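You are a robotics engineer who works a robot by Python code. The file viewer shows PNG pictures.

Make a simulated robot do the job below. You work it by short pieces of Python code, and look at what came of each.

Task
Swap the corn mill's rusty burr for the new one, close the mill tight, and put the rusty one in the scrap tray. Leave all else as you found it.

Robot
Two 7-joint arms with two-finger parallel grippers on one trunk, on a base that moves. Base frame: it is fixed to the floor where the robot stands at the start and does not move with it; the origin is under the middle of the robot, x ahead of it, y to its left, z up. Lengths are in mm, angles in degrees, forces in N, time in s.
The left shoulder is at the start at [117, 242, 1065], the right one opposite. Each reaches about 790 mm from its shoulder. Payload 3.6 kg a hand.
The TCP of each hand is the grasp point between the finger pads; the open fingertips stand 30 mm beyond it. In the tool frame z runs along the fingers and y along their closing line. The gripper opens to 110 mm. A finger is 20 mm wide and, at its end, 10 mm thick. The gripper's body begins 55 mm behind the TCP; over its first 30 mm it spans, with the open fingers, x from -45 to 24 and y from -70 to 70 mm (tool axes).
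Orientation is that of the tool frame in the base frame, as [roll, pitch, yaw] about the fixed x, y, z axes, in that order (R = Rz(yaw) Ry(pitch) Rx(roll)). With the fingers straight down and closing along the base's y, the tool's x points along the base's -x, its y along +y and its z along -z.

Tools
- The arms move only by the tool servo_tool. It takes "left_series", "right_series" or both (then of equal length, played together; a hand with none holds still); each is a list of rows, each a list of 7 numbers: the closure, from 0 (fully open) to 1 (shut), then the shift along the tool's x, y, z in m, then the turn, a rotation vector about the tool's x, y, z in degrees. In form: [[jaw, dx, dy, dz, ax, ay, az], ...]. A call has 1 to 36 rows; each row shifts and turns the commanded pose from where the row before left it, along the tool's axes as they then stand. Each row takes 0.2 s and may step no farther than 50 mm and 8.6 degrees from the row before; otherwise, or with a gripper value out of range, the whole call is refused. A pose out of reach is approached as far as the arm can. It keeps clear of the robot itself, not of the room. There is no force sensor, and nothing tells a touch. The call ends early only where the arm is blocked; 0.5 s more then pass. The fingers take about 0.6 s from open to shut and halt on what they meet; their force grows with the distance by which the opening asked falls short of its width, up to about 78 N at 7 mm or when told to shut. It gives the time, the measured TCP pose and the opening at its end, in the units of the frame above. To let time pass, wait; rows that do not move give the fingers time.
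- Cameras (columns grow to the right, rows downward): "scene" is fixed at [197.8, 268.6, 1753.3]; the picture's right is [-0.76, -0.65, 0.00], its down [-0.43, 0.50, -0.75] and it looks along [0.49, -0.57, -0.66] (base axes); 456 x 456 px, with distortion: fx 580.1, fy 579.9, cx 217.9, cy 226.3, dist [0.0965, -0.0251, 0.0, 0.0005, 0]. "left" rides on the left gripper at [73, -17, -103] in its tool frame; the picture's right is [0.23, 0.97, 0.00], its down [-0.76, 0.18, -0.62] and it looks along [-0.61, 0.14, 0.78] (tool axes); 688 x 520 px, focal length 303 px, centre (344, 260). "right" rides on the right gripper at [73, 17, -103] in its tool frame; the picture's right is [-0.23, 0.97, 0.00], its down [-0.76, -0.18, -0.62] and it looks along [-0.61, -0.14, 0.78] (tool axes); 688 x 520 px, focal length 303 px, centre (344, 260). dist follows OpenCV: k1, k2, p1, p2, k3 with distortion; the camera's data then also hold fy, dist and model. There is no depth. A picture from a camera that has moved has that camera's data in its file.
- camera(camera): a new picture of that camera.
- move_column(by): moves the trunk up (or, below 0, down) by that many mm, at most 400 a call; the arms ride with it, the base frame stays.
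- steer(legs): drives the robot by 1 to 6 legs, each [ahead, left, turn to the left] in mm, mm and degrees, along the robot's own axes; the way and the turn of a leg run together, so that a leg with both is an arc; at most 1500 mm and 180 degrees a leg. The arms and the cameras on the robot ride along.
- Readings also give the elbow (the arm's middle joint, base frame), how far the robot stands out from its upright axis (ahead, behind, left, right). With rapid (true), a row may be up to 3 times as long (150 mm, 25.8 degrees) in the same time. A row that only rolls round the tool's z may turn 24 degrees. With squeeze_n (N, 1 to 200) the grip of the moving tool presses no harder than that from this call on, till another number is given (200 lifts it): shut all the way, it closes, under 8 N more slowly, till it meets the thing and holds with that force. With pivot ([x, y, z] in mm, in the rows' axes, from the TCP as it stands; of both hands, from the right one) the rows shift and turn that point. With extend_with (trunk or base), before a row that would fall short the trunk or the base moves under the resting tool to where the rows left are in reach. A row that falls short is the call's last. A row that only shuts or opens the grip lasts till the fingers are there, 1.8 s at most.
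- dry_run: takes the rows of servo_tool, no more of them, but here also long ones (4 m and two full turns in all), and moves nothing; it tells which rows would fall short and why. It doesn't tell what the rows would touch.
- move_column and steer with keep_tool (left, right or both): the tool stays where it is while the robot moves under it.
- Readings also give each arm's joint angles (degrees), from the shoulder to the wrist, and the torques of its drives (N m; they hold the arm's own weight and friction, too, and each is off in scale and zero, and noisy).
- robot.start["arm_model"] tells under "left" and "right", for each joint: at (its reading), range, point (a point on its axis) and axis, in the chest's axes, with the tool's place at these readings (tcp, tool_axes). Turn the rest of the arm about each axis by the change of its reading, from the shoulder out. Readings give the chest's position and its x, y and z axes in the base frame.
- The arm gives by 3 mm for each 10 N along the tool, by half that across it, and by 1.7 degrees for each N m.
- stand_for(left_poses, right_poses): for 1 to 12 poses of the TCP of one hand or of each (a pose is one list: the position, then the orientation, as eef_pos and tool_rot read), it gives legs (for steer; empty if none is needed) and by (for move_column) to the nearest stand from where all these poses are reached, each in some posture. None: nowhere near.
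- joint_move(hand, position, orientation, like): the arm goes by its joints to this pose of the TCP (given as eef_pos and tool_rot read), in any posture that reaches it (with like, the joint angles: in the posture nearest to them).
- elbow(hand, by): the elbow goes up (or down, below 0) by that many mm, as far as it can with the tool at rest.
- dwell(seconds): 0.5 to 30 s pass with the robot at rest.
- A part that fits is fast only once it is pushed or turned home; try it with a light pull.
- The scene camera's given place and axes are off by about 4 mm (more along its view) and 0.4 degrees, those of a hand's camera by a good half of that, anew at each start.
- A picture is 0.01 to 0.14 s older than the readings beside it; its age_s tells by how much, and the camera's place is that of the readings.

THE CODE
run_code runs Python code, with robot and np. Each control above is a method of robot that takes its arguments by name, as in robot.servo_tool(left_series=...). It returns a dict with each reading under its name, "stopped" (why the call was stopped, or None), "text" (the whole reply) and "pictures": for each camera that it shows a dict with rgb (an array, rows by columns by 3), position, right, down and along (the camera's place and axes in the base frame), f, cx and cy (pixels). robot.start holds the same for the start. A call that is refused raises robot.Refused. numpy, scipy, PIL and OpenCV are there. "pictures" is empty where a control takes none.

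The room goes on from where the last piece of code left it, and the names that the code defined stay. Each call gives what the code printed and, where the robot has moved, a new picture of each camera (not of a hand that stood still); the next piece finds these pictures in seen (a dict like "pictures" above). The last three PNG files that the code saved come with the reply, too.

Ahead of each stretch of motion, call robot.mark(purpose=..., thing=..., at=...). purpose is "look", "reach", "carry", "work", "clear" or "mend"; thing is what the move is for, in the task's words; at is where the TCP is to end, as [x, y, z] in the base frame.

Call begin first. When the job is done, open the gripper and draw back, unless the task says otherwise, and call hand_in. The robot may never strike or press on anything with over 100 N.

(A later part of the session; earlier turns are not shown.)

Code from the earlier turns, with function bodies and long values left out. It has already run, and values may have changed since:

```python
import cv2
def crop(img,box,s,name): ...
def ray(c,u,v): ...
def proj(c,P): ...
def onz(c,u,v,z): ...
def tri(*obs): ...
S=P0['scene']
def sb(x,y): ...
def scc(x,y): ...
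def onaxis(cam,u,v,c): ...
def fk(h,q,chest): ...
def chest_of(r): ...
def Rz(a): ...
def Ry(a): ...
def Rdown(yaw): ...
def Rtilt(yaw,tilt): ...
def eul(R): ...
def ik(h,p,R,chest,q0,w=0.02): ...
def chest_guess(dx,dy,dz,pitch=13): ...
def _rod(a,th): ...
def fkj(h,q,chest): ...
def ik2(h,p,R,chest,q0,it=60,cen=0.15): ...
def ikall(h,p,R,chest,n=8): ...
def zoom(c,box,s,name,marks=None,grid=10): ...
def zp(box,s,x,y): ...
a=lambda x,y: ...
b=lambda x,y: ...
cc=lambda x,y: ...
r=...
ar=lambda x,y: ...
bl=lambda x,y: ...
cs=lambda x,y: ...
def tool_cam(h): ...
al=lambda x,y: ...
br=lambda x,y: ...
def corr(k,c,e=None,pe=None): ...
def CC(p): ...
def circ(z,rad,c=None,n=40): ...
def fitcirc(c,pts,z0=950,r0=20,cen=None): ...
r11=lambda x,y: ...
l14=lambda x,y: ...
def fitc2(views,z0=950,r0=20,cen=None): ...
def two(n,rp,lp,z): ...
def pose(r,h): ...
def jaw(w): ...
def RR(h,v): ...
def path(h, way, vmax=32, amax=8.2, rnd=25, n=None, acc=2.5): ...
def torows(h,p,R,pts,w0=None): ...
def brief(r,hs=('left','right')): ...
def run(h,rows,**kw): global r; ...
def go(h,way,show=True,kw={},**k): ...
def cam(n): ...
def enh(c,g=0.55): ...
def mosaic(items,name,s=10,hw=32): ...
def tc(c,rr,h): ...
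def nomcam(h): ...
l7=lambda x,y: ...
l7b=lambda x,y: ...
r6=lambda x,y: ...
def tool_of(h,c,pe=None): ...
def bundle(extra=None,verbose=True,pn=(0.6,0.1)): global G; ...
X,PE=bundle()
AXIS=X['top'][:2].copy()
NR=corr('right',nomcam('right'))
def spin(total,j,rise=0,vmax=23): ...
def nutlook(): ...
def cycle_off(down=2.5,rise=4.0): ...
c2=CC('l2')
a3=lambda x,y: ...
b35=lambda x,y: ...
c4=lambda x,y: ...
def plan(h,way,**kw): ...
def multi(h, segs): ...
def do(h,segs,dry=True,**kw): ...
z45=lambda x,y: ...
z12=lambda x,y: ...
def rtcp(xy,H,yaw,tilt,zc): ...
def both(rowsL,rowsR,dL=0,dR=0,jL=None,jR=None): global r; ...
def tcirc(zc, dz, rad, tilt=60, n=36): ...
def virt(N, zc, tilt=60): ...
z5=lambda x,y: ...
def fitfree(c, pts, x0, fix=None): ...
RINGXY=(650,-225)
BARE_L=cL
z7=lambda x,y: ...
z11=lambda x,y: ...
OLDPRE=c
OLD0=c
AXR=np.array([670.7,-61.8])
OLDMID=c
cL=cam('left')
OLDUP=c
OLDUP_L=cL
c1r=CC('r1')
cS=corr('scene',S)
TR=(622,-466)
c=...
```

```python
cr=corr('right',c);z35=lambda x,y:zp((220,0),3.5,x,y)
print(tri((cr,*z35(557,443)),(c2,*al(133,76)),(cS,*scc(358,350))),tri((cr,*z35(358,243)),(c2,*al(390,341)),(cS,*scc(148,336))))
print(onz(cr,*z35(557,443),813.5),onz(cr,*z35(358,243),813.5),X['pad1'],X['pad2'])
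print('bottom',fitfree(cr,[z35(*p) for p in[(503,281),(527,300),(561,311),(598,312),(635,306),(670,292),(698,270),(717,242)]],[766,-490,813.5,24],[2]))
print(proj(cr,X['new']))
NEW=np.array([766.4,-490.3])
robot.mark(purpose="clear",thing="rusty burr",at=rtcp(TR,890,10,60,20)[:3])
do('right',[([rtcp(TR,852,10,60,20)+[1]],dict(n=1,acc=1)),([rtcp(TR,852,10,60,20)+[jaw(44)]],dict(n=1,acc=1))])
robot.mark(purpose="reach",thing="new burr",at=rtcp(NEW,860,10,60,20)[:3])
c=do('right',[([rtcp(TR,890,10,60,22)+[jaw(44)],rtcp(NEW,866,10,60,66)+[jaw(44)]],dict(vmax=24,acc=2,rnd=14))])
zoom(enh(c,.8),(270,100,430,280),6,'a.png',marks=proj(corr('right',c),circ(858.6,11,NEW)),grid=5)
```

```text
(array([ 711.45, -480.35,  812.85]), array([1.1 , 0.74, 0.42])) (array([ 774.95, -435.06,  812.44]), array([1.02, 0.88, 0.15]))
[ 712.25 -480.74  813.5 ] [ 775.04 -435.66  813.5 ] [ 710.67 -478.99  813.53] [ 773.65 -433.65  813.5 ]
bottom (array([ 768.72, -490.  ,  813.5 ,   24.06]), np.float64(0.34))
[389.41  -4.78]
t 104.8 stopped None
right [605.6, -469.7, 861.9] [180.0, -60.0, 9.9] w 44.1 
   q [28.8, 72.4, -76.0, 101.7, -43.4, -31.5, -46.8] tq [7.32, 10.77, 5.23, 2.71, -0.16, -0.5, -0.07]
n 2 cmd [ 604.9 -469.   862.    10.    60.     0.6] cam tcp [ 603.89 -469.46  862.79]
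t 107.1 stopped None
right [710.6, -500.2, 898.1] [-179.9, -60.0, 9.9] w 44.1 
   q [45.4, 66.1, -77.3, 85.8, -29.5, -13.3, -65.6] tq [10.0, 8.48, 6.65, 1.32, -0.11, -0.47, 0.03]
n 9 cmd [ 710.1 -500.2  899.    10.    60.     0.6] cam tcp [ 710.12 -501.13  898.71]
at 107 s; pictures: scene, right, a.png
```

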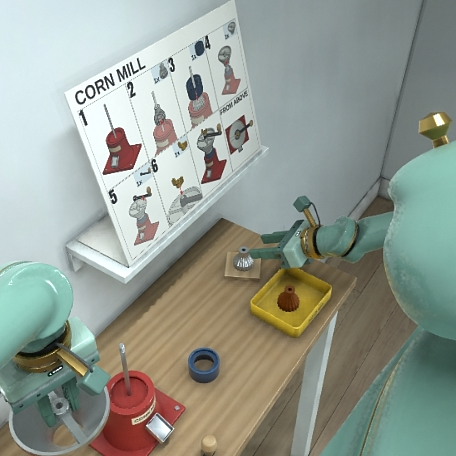

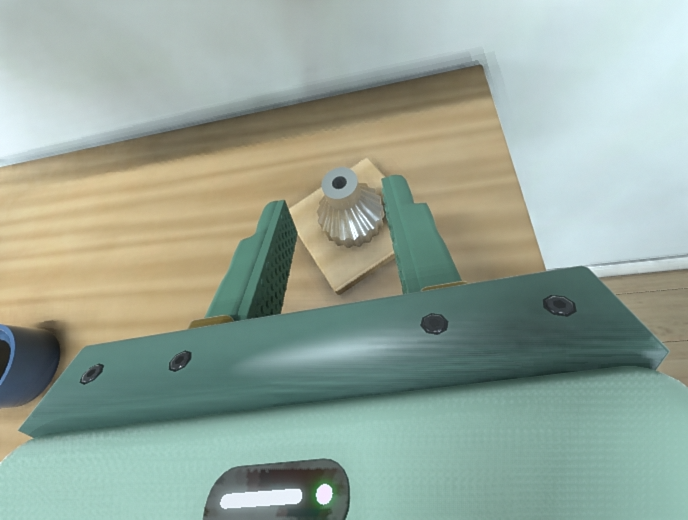

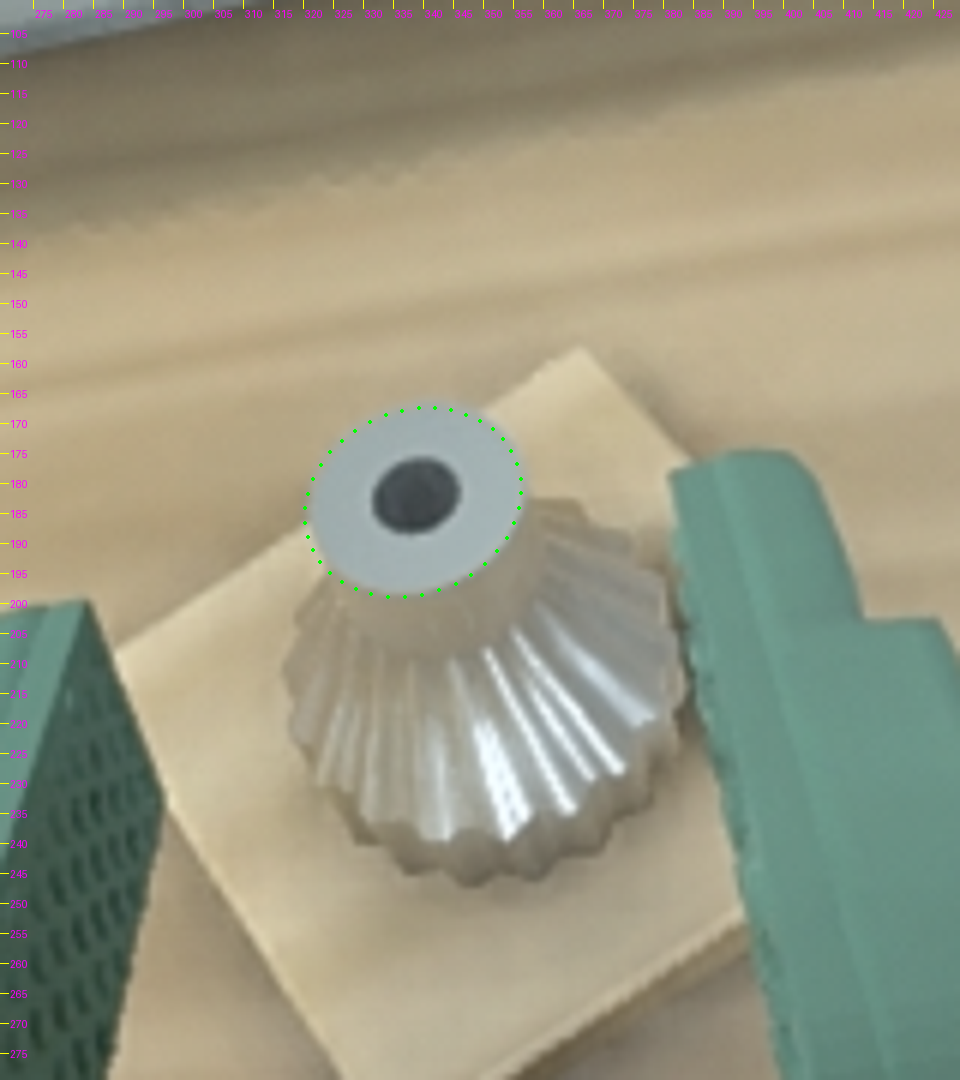

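```python
NEW=np.array([767.3,-490.0])
c=do('right',[([rtcp(NEW,859.5,10,60,20)+[jaw(38)]],dict(vmax=16,acc=2))])
zoom(enh(c,.8),(280,140,420,300),6,'a.png',marks=proj(NR,np.r_[tcirc(20,-1,11)]),grid=5)
```

```text
t 108.8 stopped None
right [750.1, -494.2, 868.1] [-179.6, -59.7, 9.8] w 38.3 
   q [44.8, 55.8, -73.0, 71.1, -35.4, -6.5, -66.7] tq [12.2, 8.51, 6.02, 1.92, 0.05, -0.43, 0.02]
n 6 cmd [ 750.2 -493.   869.5   10.    60.     0.7] cam tcp [ 750.04 -493.44  869.11]
at 109 s; pictures: scene, right, a.png
```

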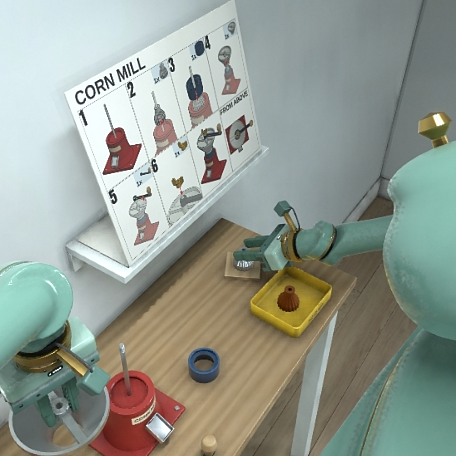

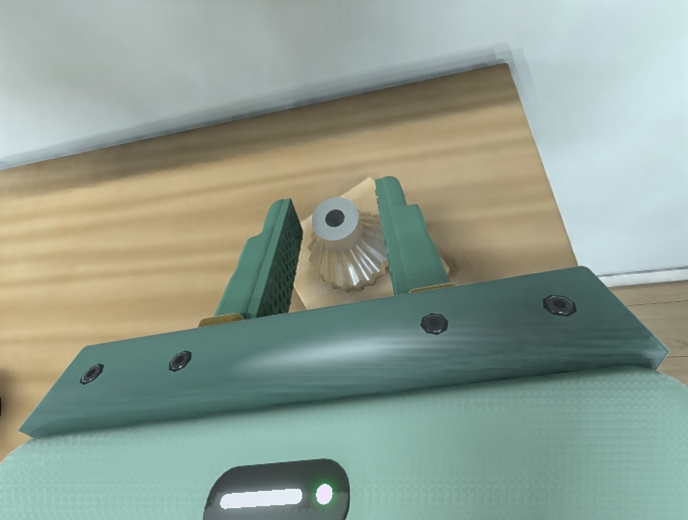

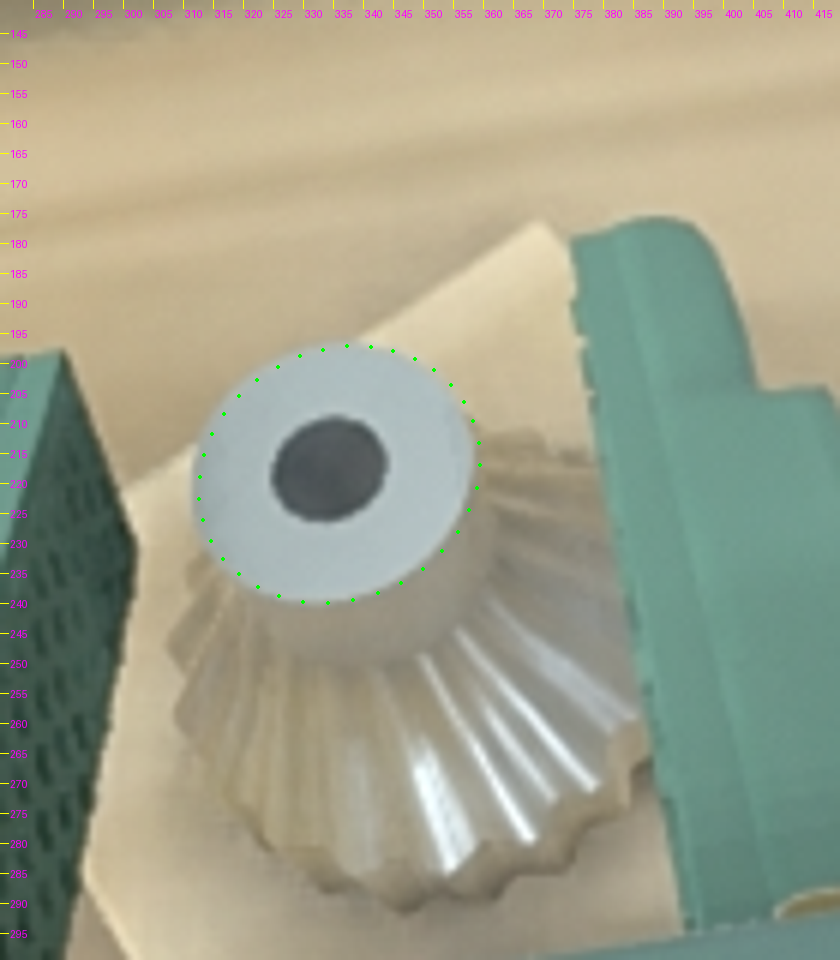

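```python
NEW=NEW+1.1*np.array([-np.sin(np.radians(10)),np.cos(np.radians(10))])
c=do('right',[([rtcp(NEW,860.3,10,60,20)+[jaw(30)]],dict(n=1,acc=1)),([rtcp(NEW,860.3,10,60,20)+[1]],dict(n=1,acc=1))]);NEW0=c
AXR=np.array([670.2,-60.9])
if 18<r['right_gripper_width']<23:
    robot.mark(purpose="carry",thing="new burr",at=rtcp(AXR,941,40,60,20)[:3])
    c=do('right',[([rtcp(NEW,890,10,60,20)+[1],rtcp((675,-420),940,14,60,20)+[1],rtcp((640,-190),1075,32,60,20)+[1],rtcp((655,-100),1090,38,60,20)+[1],rtcp(AXR,1086,40,60,20)+[1],rtcp(AXR,1078,40,60,20)+[1]],dict(vmax=30,acc=3.5,rnd=16))])
zoom(enh(NEW0,.7),(280,140,420,300),6,'a.png',marks=proj(NR,np.r_[tcirc(20,-1,11)]),grid=5)
zoom(enh(c,.7),(280,140,420,310),6,'b.png',marks=proj(NR,np.r_[tcirc(20,-1,11)]),grid=5)
cL=cam('left');zoom(enh(cL,.7),(60,140,210,290),7,'c.png',grid=10)
```

```text
t 109.9 stopped None
right [749.5, -493.3, 869.2] [179.6, -59.9, 10.5] w 21.0 
   q [45.1, 56.0, -73.6, 71.8, -34.9, -7.5, -66.7] tq [12.81, 7.55, 6.53, 2.24, -0.06, -0.29, -0.01]
n 2 cmd [ 750.1 -491.9  870.3   10.    60.     1. ] cam tcp [ 749.45 -492.11  870.22]
t 114.9 stopped None
right [658.8, -73.7, 1089.4] [-179.6, -59.8, 39.8] w 21.0 
   q [86.1, 32.0, -97.2, 118.9, 37.6, -58.9, -91.8] tq [15.66, 0.55, 8.65, 1.83, -0.81, 0.0, -0.03]
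n 23 cmd [ 656.9  -72.  1088.    40.    60.     1. ] cam tcp [ 657.12  -72.19 1089.67]
at 115 s; pictures: scene, right, a.png, b.png, c.png
```

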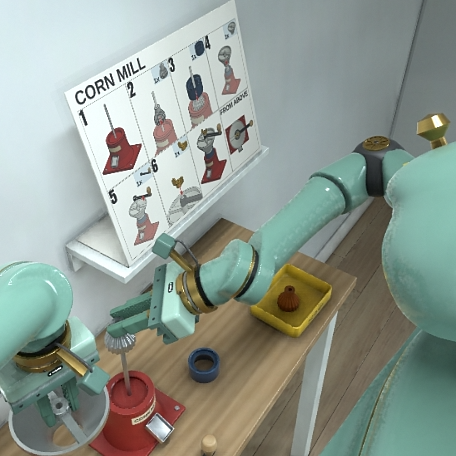

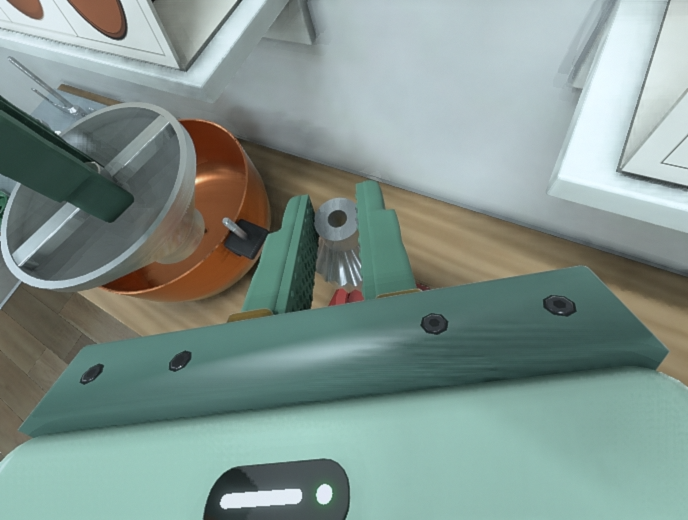

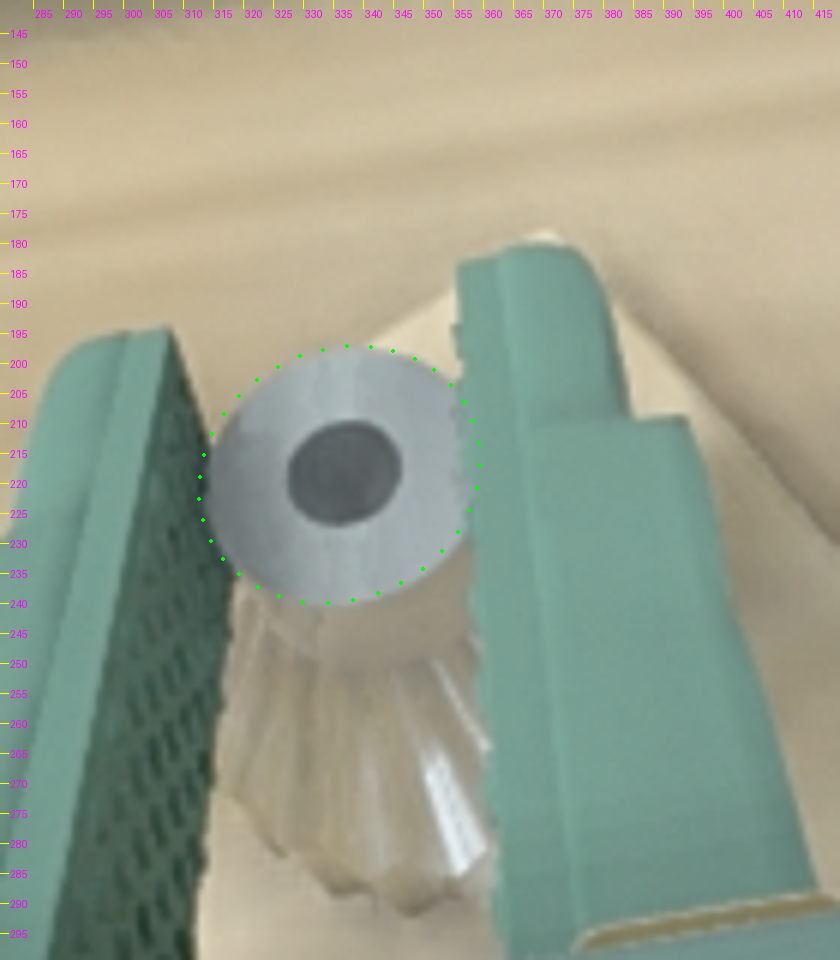

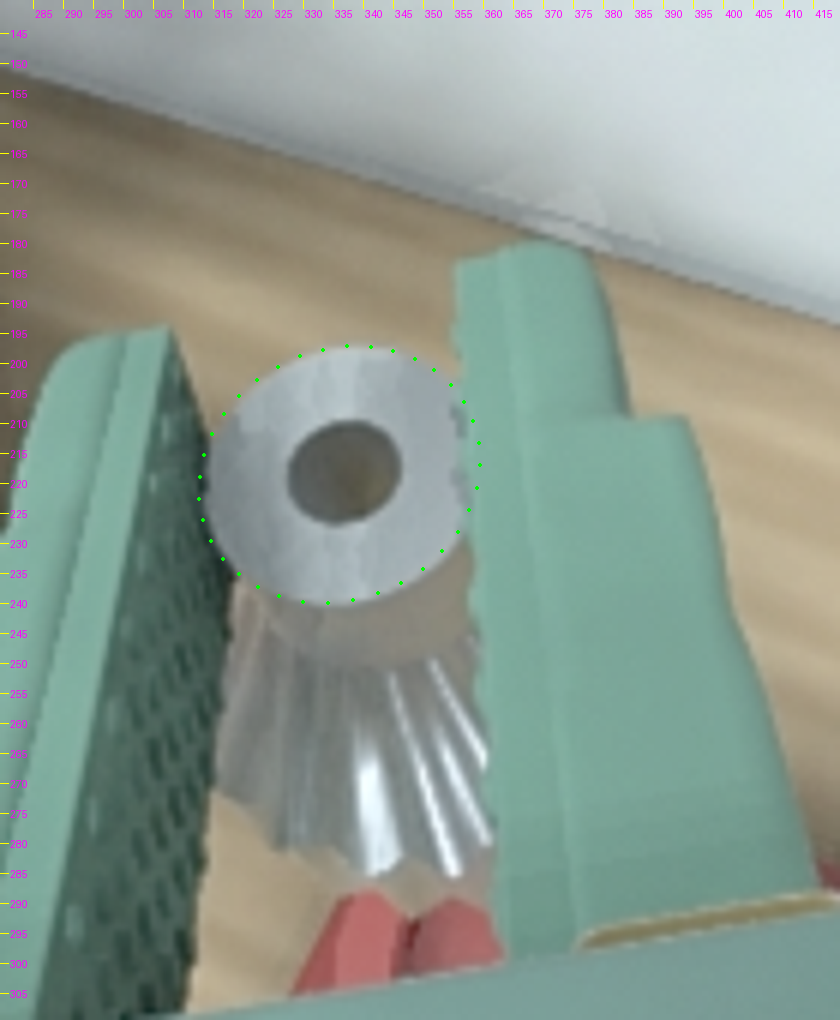

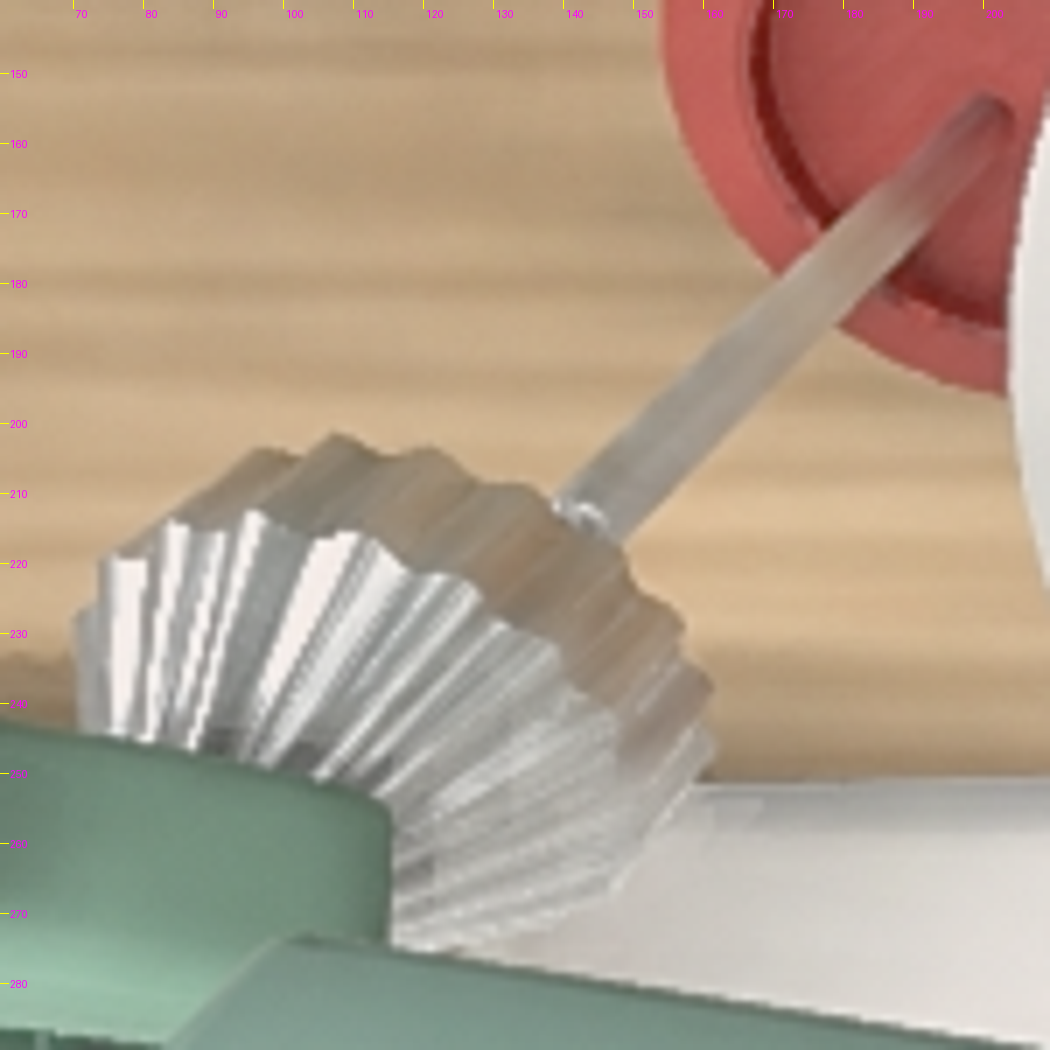

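```python
NEWUP=c;NEWUP_L=cL
def shift(A,B,box):
    g=lambda c:cv2.GaussianBlur(cv2.cvtColor(c['rgb'],cv2.COLOR_RGB2GRAY).astype(np.float32),(0,0),.8)
    a_,b_=g(A),g(B);t=a_[box[1]:box[3],box[0]:box[2]]
    m=14;w=b_[box[1]-m:box[3]+m,box[0]-m:box[2]+m];res=cv2.matchTemplate(w,t,cv2.TM_CCOEFF_NORMED)
    y,x=np.unravel_index(res.argmax(),res.shape)
    p=lambda a,b,c:(a-c)/(2*(a-2*b+c))
    return np.array([x-m+p(*res[y,x-1:x+2]),y-m+p(*res[y-1:y+2,x])]),res.max()
print('left cam shift',shift(BARE_L,NEWUP_L,(150,55,225,128)),shift(BARE_L,OLDUP_L,(150,55,225,128)))
cl=corr('left',BARE_L)
tip=z7(160,897);print('tip',onz(cl,*tip,1026),onz(cl,*tip,1025))
print('shaft base',onz(cl,*zp((60,140),7,985,118),896))
new=[zp((60,140),7,*p) for p in[(262,448),(337,433),(430,447),(527,483),(612,543),(680,612),(712,684),(718,745)]]
old=[zp((10,150),5,*p) for p in[(440,276),(492,265),(557,273),(627,298),(690,338),(737,389),(760,440),(762,482)]]
for z in(1033,1034,1035): print(z,'new',fitfree(cl,new,[*AXR,z,24],[2]),'old',fitfree(cl,old,[*AXR,z,24],[2]))
print('right bg shift old->new',shift(OLDUP,NEWUP,(535,150,600,205)),shift(OLDUP,NEWUP,(215,210,262,262)),shift(OLDUP,NEWUP,(160,50,230,105)))
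print(cl['position'])
```

```text
left cam shift (array([-0.13, -0.45]), np.float32(0.9551902)) (array([-0.01, -0.27]), np.float32(0.96361125))
tip [ 671.16  -60.65 1026.  ] [ 671.88  -61.42 1025.  ]
shaft base [669.53 -61.28 896.  ]
1033 new (array([ 670.78,  -61.63, 1033.  ,   23.25]), np.float64(0.21)) old (array([ 670.74,  -60.91, 1033.  ,   22.6 ]), np.float64(0.16))
1034 new (array([ 670.04,  -60.83, 1034.  ,   23.11]), np.float64(0.21)) old (array([ 670.  ,  -60.11, 1034.  ,   22.47]), np.float64(0.15))
1035 new (array([ 669.29,  -60.03, 1035.  ,   22.98]), np.float64(0.21)) old (array([ 669.25,  -59.31, 1035.  ,   22.33]), np.float64(0.15))
right bg shift old->new (array([6.5 , 1.64]), np.float32(0.99643964)) (array([3.42, 0.21]), np.float32(0.88324374)) (array([5.12, 1.73]), np.float32(0.9931495))
[ 545.04   73.86 1202.06]
at 115 s; pictures: none, as the robot has not moved
```

```python
fw=np.array([np.cos(np.radians(40)),np.sin(np.radians(40)),0]);lf=np.array([-fw[1],fw[0],0]);up=np.array([0,0,1.])
p0=np.array([*AXR,1070])+15*lf
print('px per mm',[ (proj(cl,p0+d)-proj(cl,p0)).round(2) for d in(fw,lf,up)])
print('finger shift',shift(OLDUP_L,NEWUP_L,(30,225,60,280)),shift(OLDUP_L,NEWUP_L,(20,280,60,305)))
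print('shaft now',onz(cl,*zp((60,140),7,588,520),1010)[:2]@fw[:2],'burr',np.array([670.04,-60.83])@fw[:2])
zoom(enh(OLDMID,.7),(90,120,270,260),6,'a.png',grid=10)
zoom(enh(NEWUP,.7),(180,180,380,320),6,'b.png',marks=proj(corr('right',NEWUP),np.r_[circ(900.5,42,AXIS,90),circ(900.5,32,AXIS,90)]),grid=10)
zoom(enh(OLDMID,.7),(280,220,450,320),6,'c.png',marks=proj(corr('right',OLDMID),np.r_[circ(900.5,42,AXIS,90),circ(900.5,32,AXIS,90)]),grid=10)
for c_,nm in((OLDPRE,'oldpre'),(OLD0,'old0'),(OLDMID,'mid'),(OLDUP,'oldup'),(NEWUP,'newup')):
    o,R=tool_of('right',c_);b_=o+R@[0,0,20]+R@(Rtilt(0,60).T@[0,0,-45]);print(nm,b_,(b_[:2]-AXIS)@np.array([fw[:2],lf[:2]]).T,(R@Rtilt(0,60).T@up)@np.array([fw,lf]).T*57.3)
```

```text
px per mm [array([1.77, 1.15]), array([ 0.97, -0.81]), array([-1.11,  1.12])]
finger shift (array([2.12, 0.17]), np.float32(0.99688685)) (array([2.56, 0.28]), np.float32(0.98245955))
shaft now 473.95522425713705 burr 474.1796483702078
oldpre [670.68 -63.52 897.17] [-1.01 -1.62] [ 0.21 -0.3 ]
old0 [670.19 -62.99 896.47] [-1.05 -0.9 ] [0.19 0.12]
mid [670.66 -62.5  955.37] [-0.37 -0.82] [0.3  0.01]
oldup [ 671.55  -64.12 1034.22] [-0.73 -2.64] [0.23 0.12]
newup [ 669.99  -60.86 1034.61] [0.17 0.86] [ 0.19 -0.35]
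at 115 s; pictures: a.png, b.png, c.png
```

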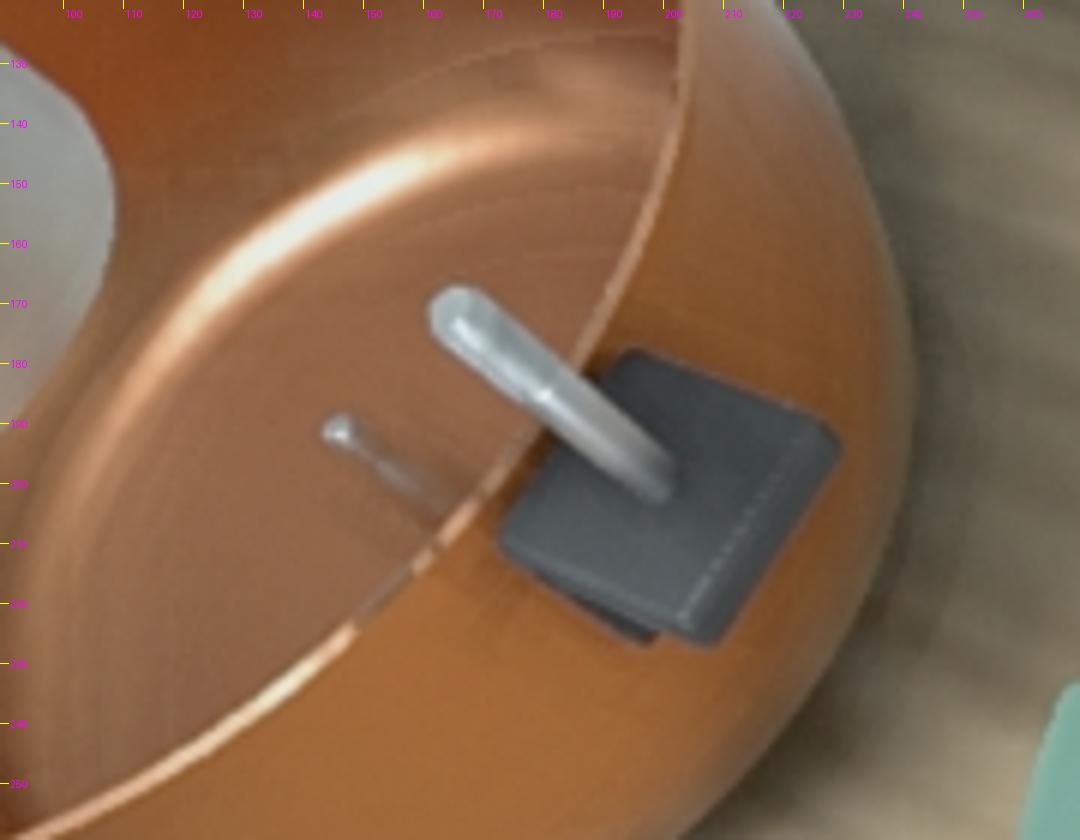

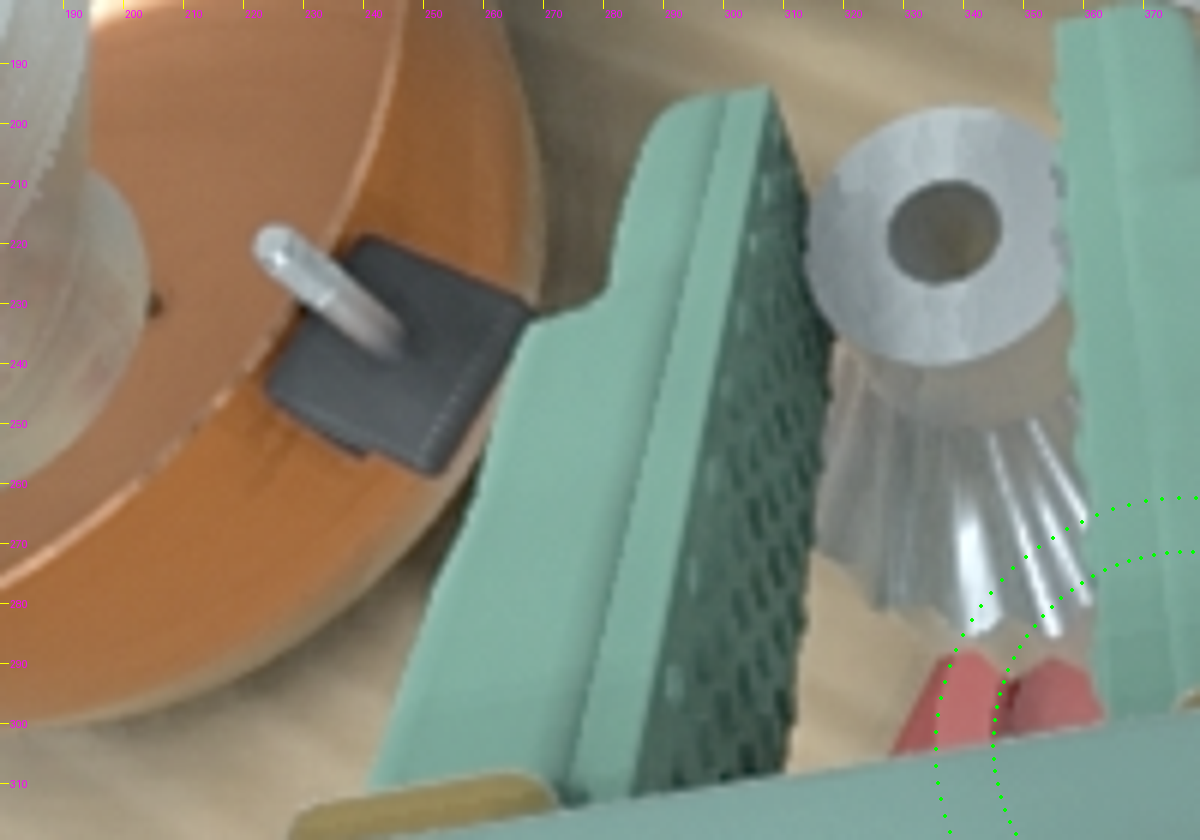

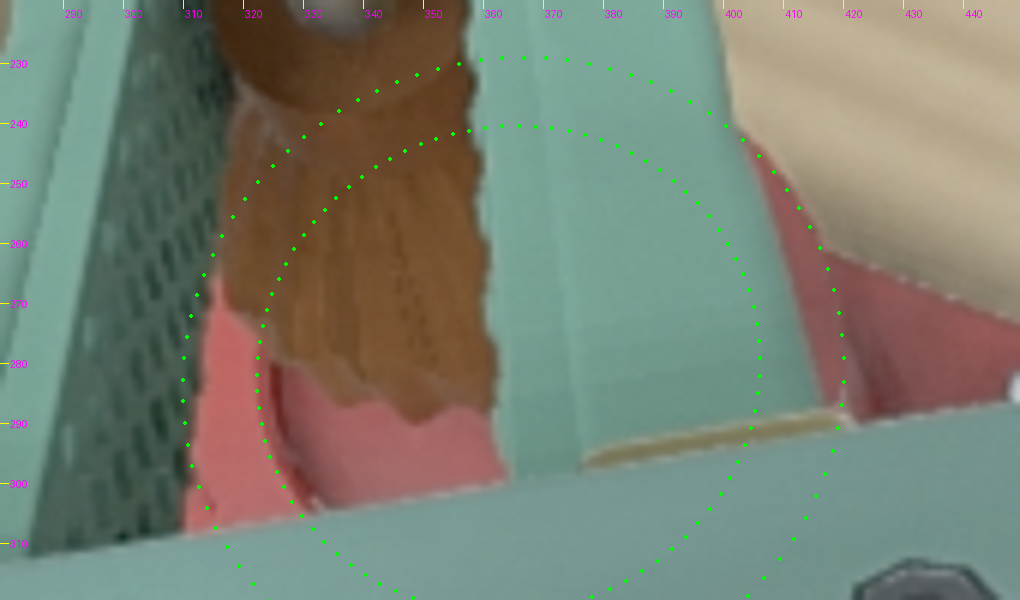

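```python
AXR=AXR-1.1*lf[:2];print(AXR)
c=do('right',[([rtcp(AXR,1074,40,60,20)+[1],rtcp(AXR,1063.5,40,60,20)+[1]],dict(vmax=4,acc=1,rnd=2))])
cL=cam('left');zoom(enh(cL,.7),(60,140,210,290),7,'c.png',grid=10)
print(shift(NEWUP_L,cL,(85,205,130,245)) if False else '')
zoom(enh(c,.7),(280,140,420,310),6,'b.png',grid=5)
```

```text
[670.91 -61.74]
t 116.0 stopped None
right [656.4, -73.9, 1074.7] [-179.8, -59.9, 40.1] w 21.0 
   q [83.8, 31.8, -97.7, 118.2, 34.5, -58.5, -91.3] tq [14.71, -0.83, 8.5, 2.3, -0.79, 0.18, 0.03]
n 5 cmd [ 657.6  -72.9 1073.5   40.    60.     1. ] cam tcp [ 657.    -72.44 1074.59]
at 116 s; pictures: scene, right, c.png, b.png
```

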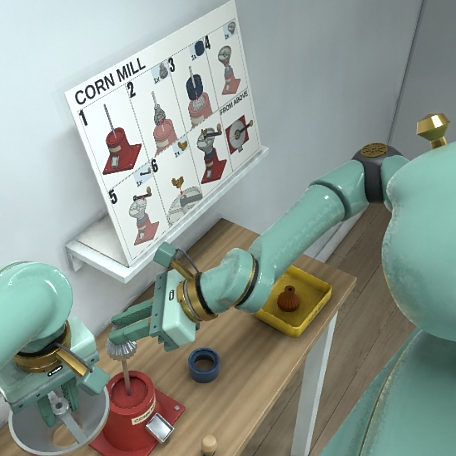

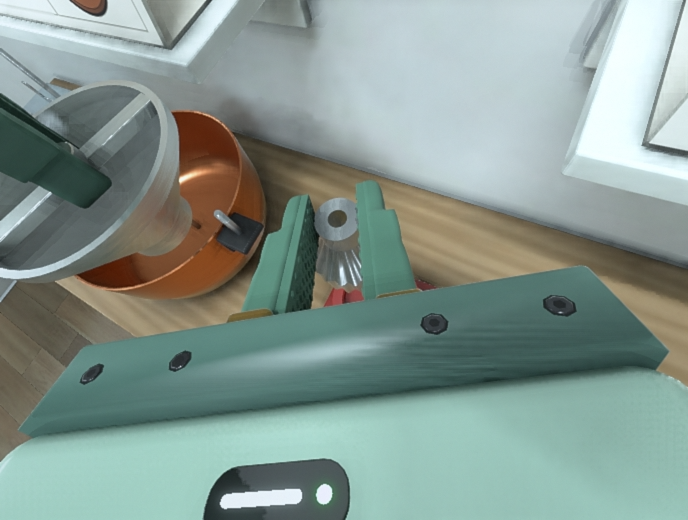

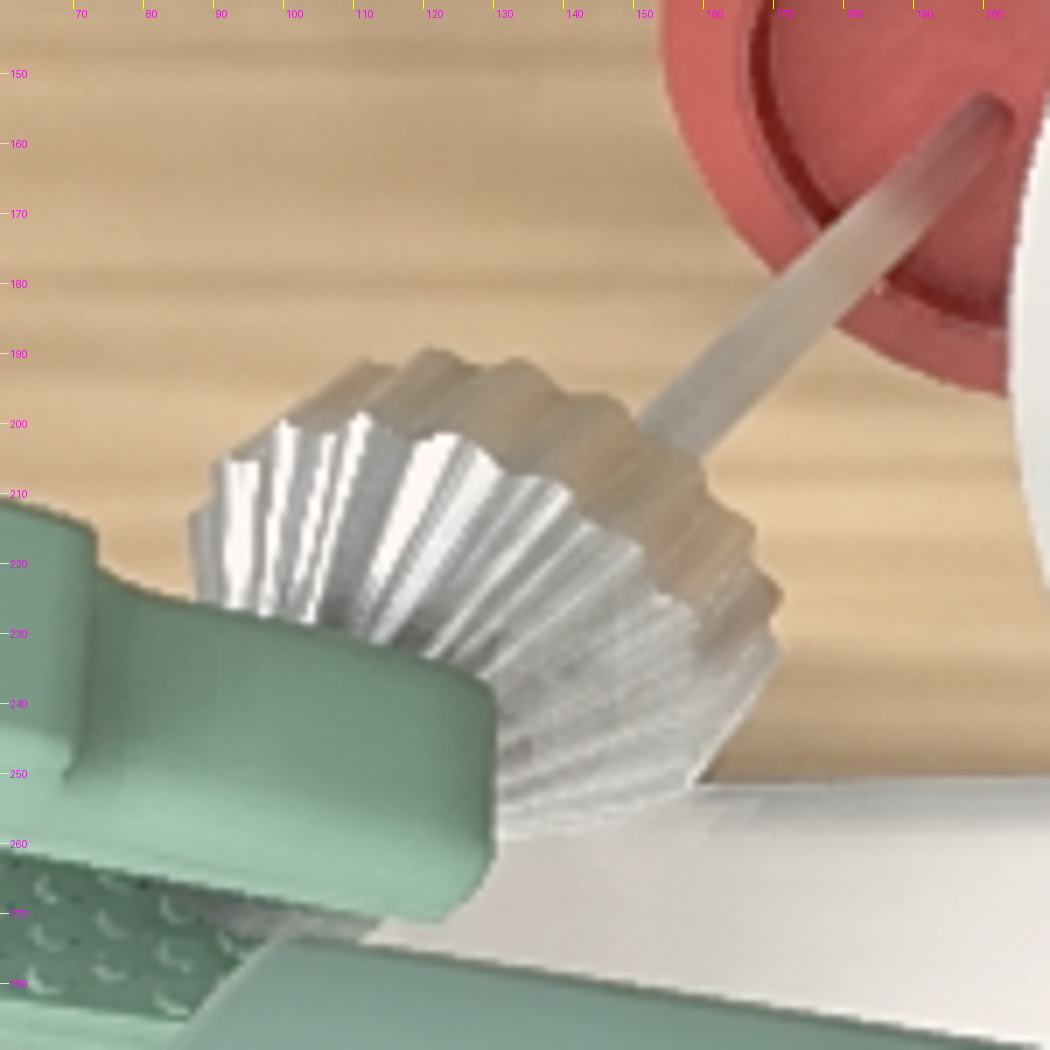

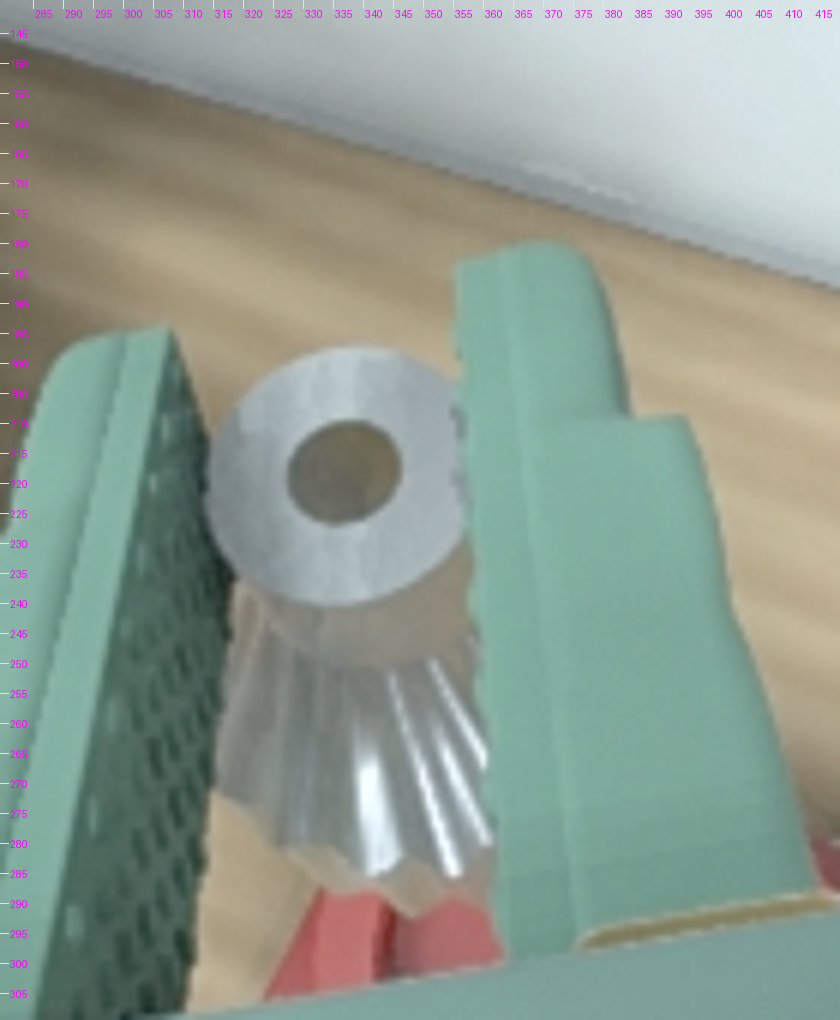

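```python
c=do('right',[([rtcp(AXR,1005,40,60,20)+[1]],dict(vmax=12,acc=1.5))])
if r['right_eef_pos'][2]<1019:
    c=do('right',[([rtcp(AXR,950,40,60,20)+[1]],dict(vmax=14,acc=1)),([rtcp(AXR,937.5,40,60,20)+[1]],dict(vmax=6,acc=1))])
zoom(enh(c,.7),(280,140,420,310),6,'b.png',grid=5)
print(shift(OLD0,c,(445,250,485,278)) if True else '')
```

```text
t 117.7 stopped None
right [658.9, -72.9, 1016.6] [-179.4, -59.8, 39.9] w 21.0 
   q [75.9, 30.7, -99.3, 112.9, 23.6, -53.9, -90.7] tq [15.6, -0.38, 8.32, 3.16, -0.78, -0.15, -0.04]
n 7 cmd [ 657.6  -72.9 1015.    40.    60.     1. ] cam tcp [ 658.66  -71.46 1015.29]
t 119.7 stopped None
right [656.7, -73.3, 949.7] [-179.8, -60.0, 40.1] w 21.0 
   q [67.0, 28.9, -100.0, 105.1, 10.9, -48.3, -89.2] tq [11.97, -0.77, 6.13, 3.34, -0.26, 0.3, 0.01]
n 9 cmd [657.6 -72.9 947.5  40.   60.    1. ] cam tcp [656.57 -72.33 950.56]
(array([3.25, 0.67]), np.float32(0.9880824))
at 120 s; pictures: scene, right, b.png
```

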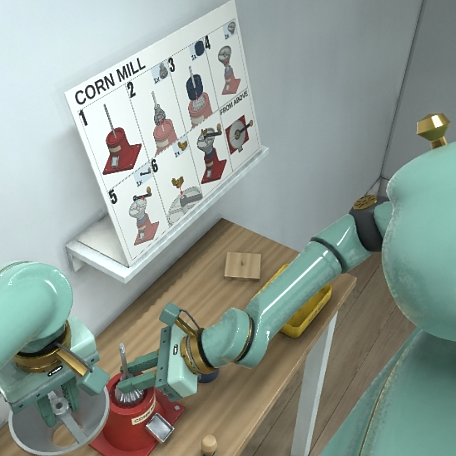

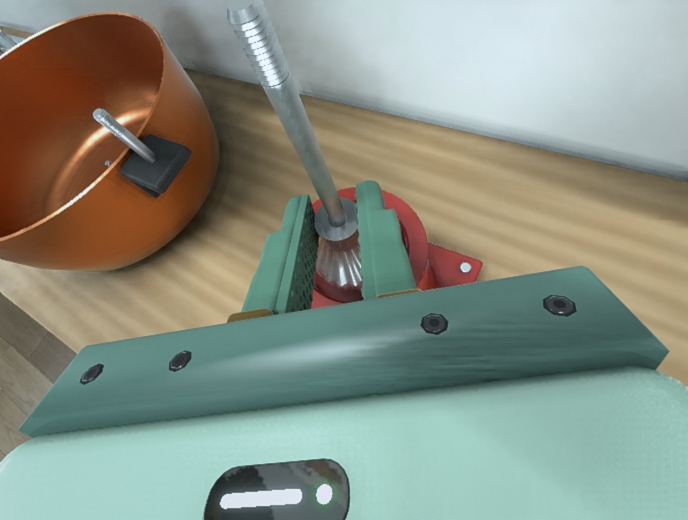

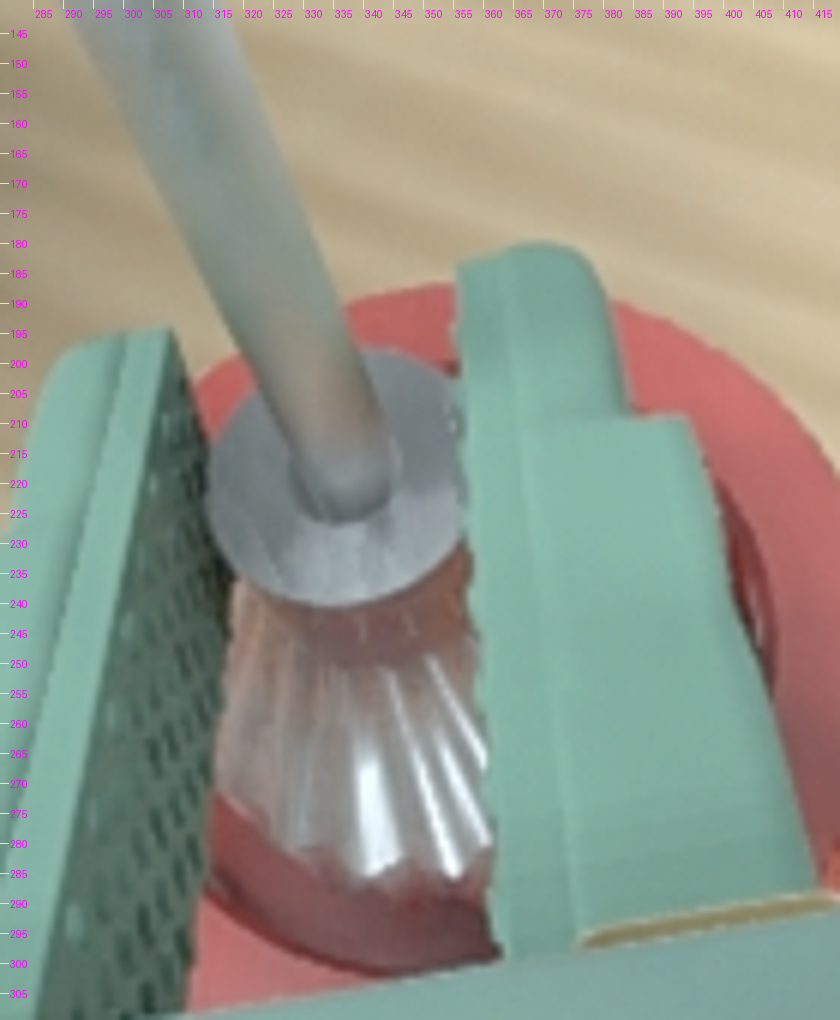

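```python
robot.mark(purpose="clear",thing="new burr",at=rtcp(AXR,945,40,60,72)[:3])
NEWSEAT=do('right',[([rtcp(AXR,939.5,40,60,20)+[jaw(44)]],dict(n=1,acc=1)),([rtcp(AXR,939.5,40,60,20)+[jaw(44)]],dict(n=1,acc=1))])
robot.mark(purpose="reach",thing="blue ring",at=rtcp(RINGXY,826,40,60,20)[:3])
c=do('right',[([rtcp(AXR,944,40,60,72)+[jaw(44)],[628,-170,970,40,60,jaw(66)],rtcp(RINGXY,880,40,60,24)+[jaw(80)],rtcp(RINGXY,826,40,60,20)+[jaw(78)]],dict(vmax=24,acc=3,rnd=16))])
zoom(enh(NEWSEAT,.7),(280,140,420,300),6,'a.png',marks=proj(NR,np.r_[tcirc(20,-1,11)]),grid=5)
zoom(enh(c,.7),(250,110,450,310),5,'b.png',marks=proj(NR,np.r_[tcirc(20,5.5,30)]))
cL=cam('left');zoom(enh(cL,.7),(110,100,230,250),7,'c.png',grid=5)
```

```text
t 120.6 stopped None
right [656.6, -73.1, 950.0] [-179.7, -59.9, 40.2] w 43.8 
   q [67.1, 28.9, -100.0, 105.1, 11.0, -48.3, -89.2] tq [13.92, -0.6, 6.75, 3.56, -0.38, -0.13, -0.03]
n 2 cmd [657.6 -72.9 949.5  40.   60.    0.6] cam tcp [656.33 -72.24 950.95]
t 123.9 stopped None
right [636.4, -236.9, 837.4] [-179.4, -59.7, 39.8] w 78.8 
   q [43.3, 48.0, -86.8, 95.3, -30.1, -17.1, -83.5] tq [9.95, 3.88, 5.68, 3.61, -0.17, -0.06, 0.01]
n 15 cmd [ 636.7 -236.1  836.    40.    60.     0.3] cam tcp [ 634.76 -236.2   838.02]
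at 124 s; pictures: scene, right, a.png, b.png, c.png
```

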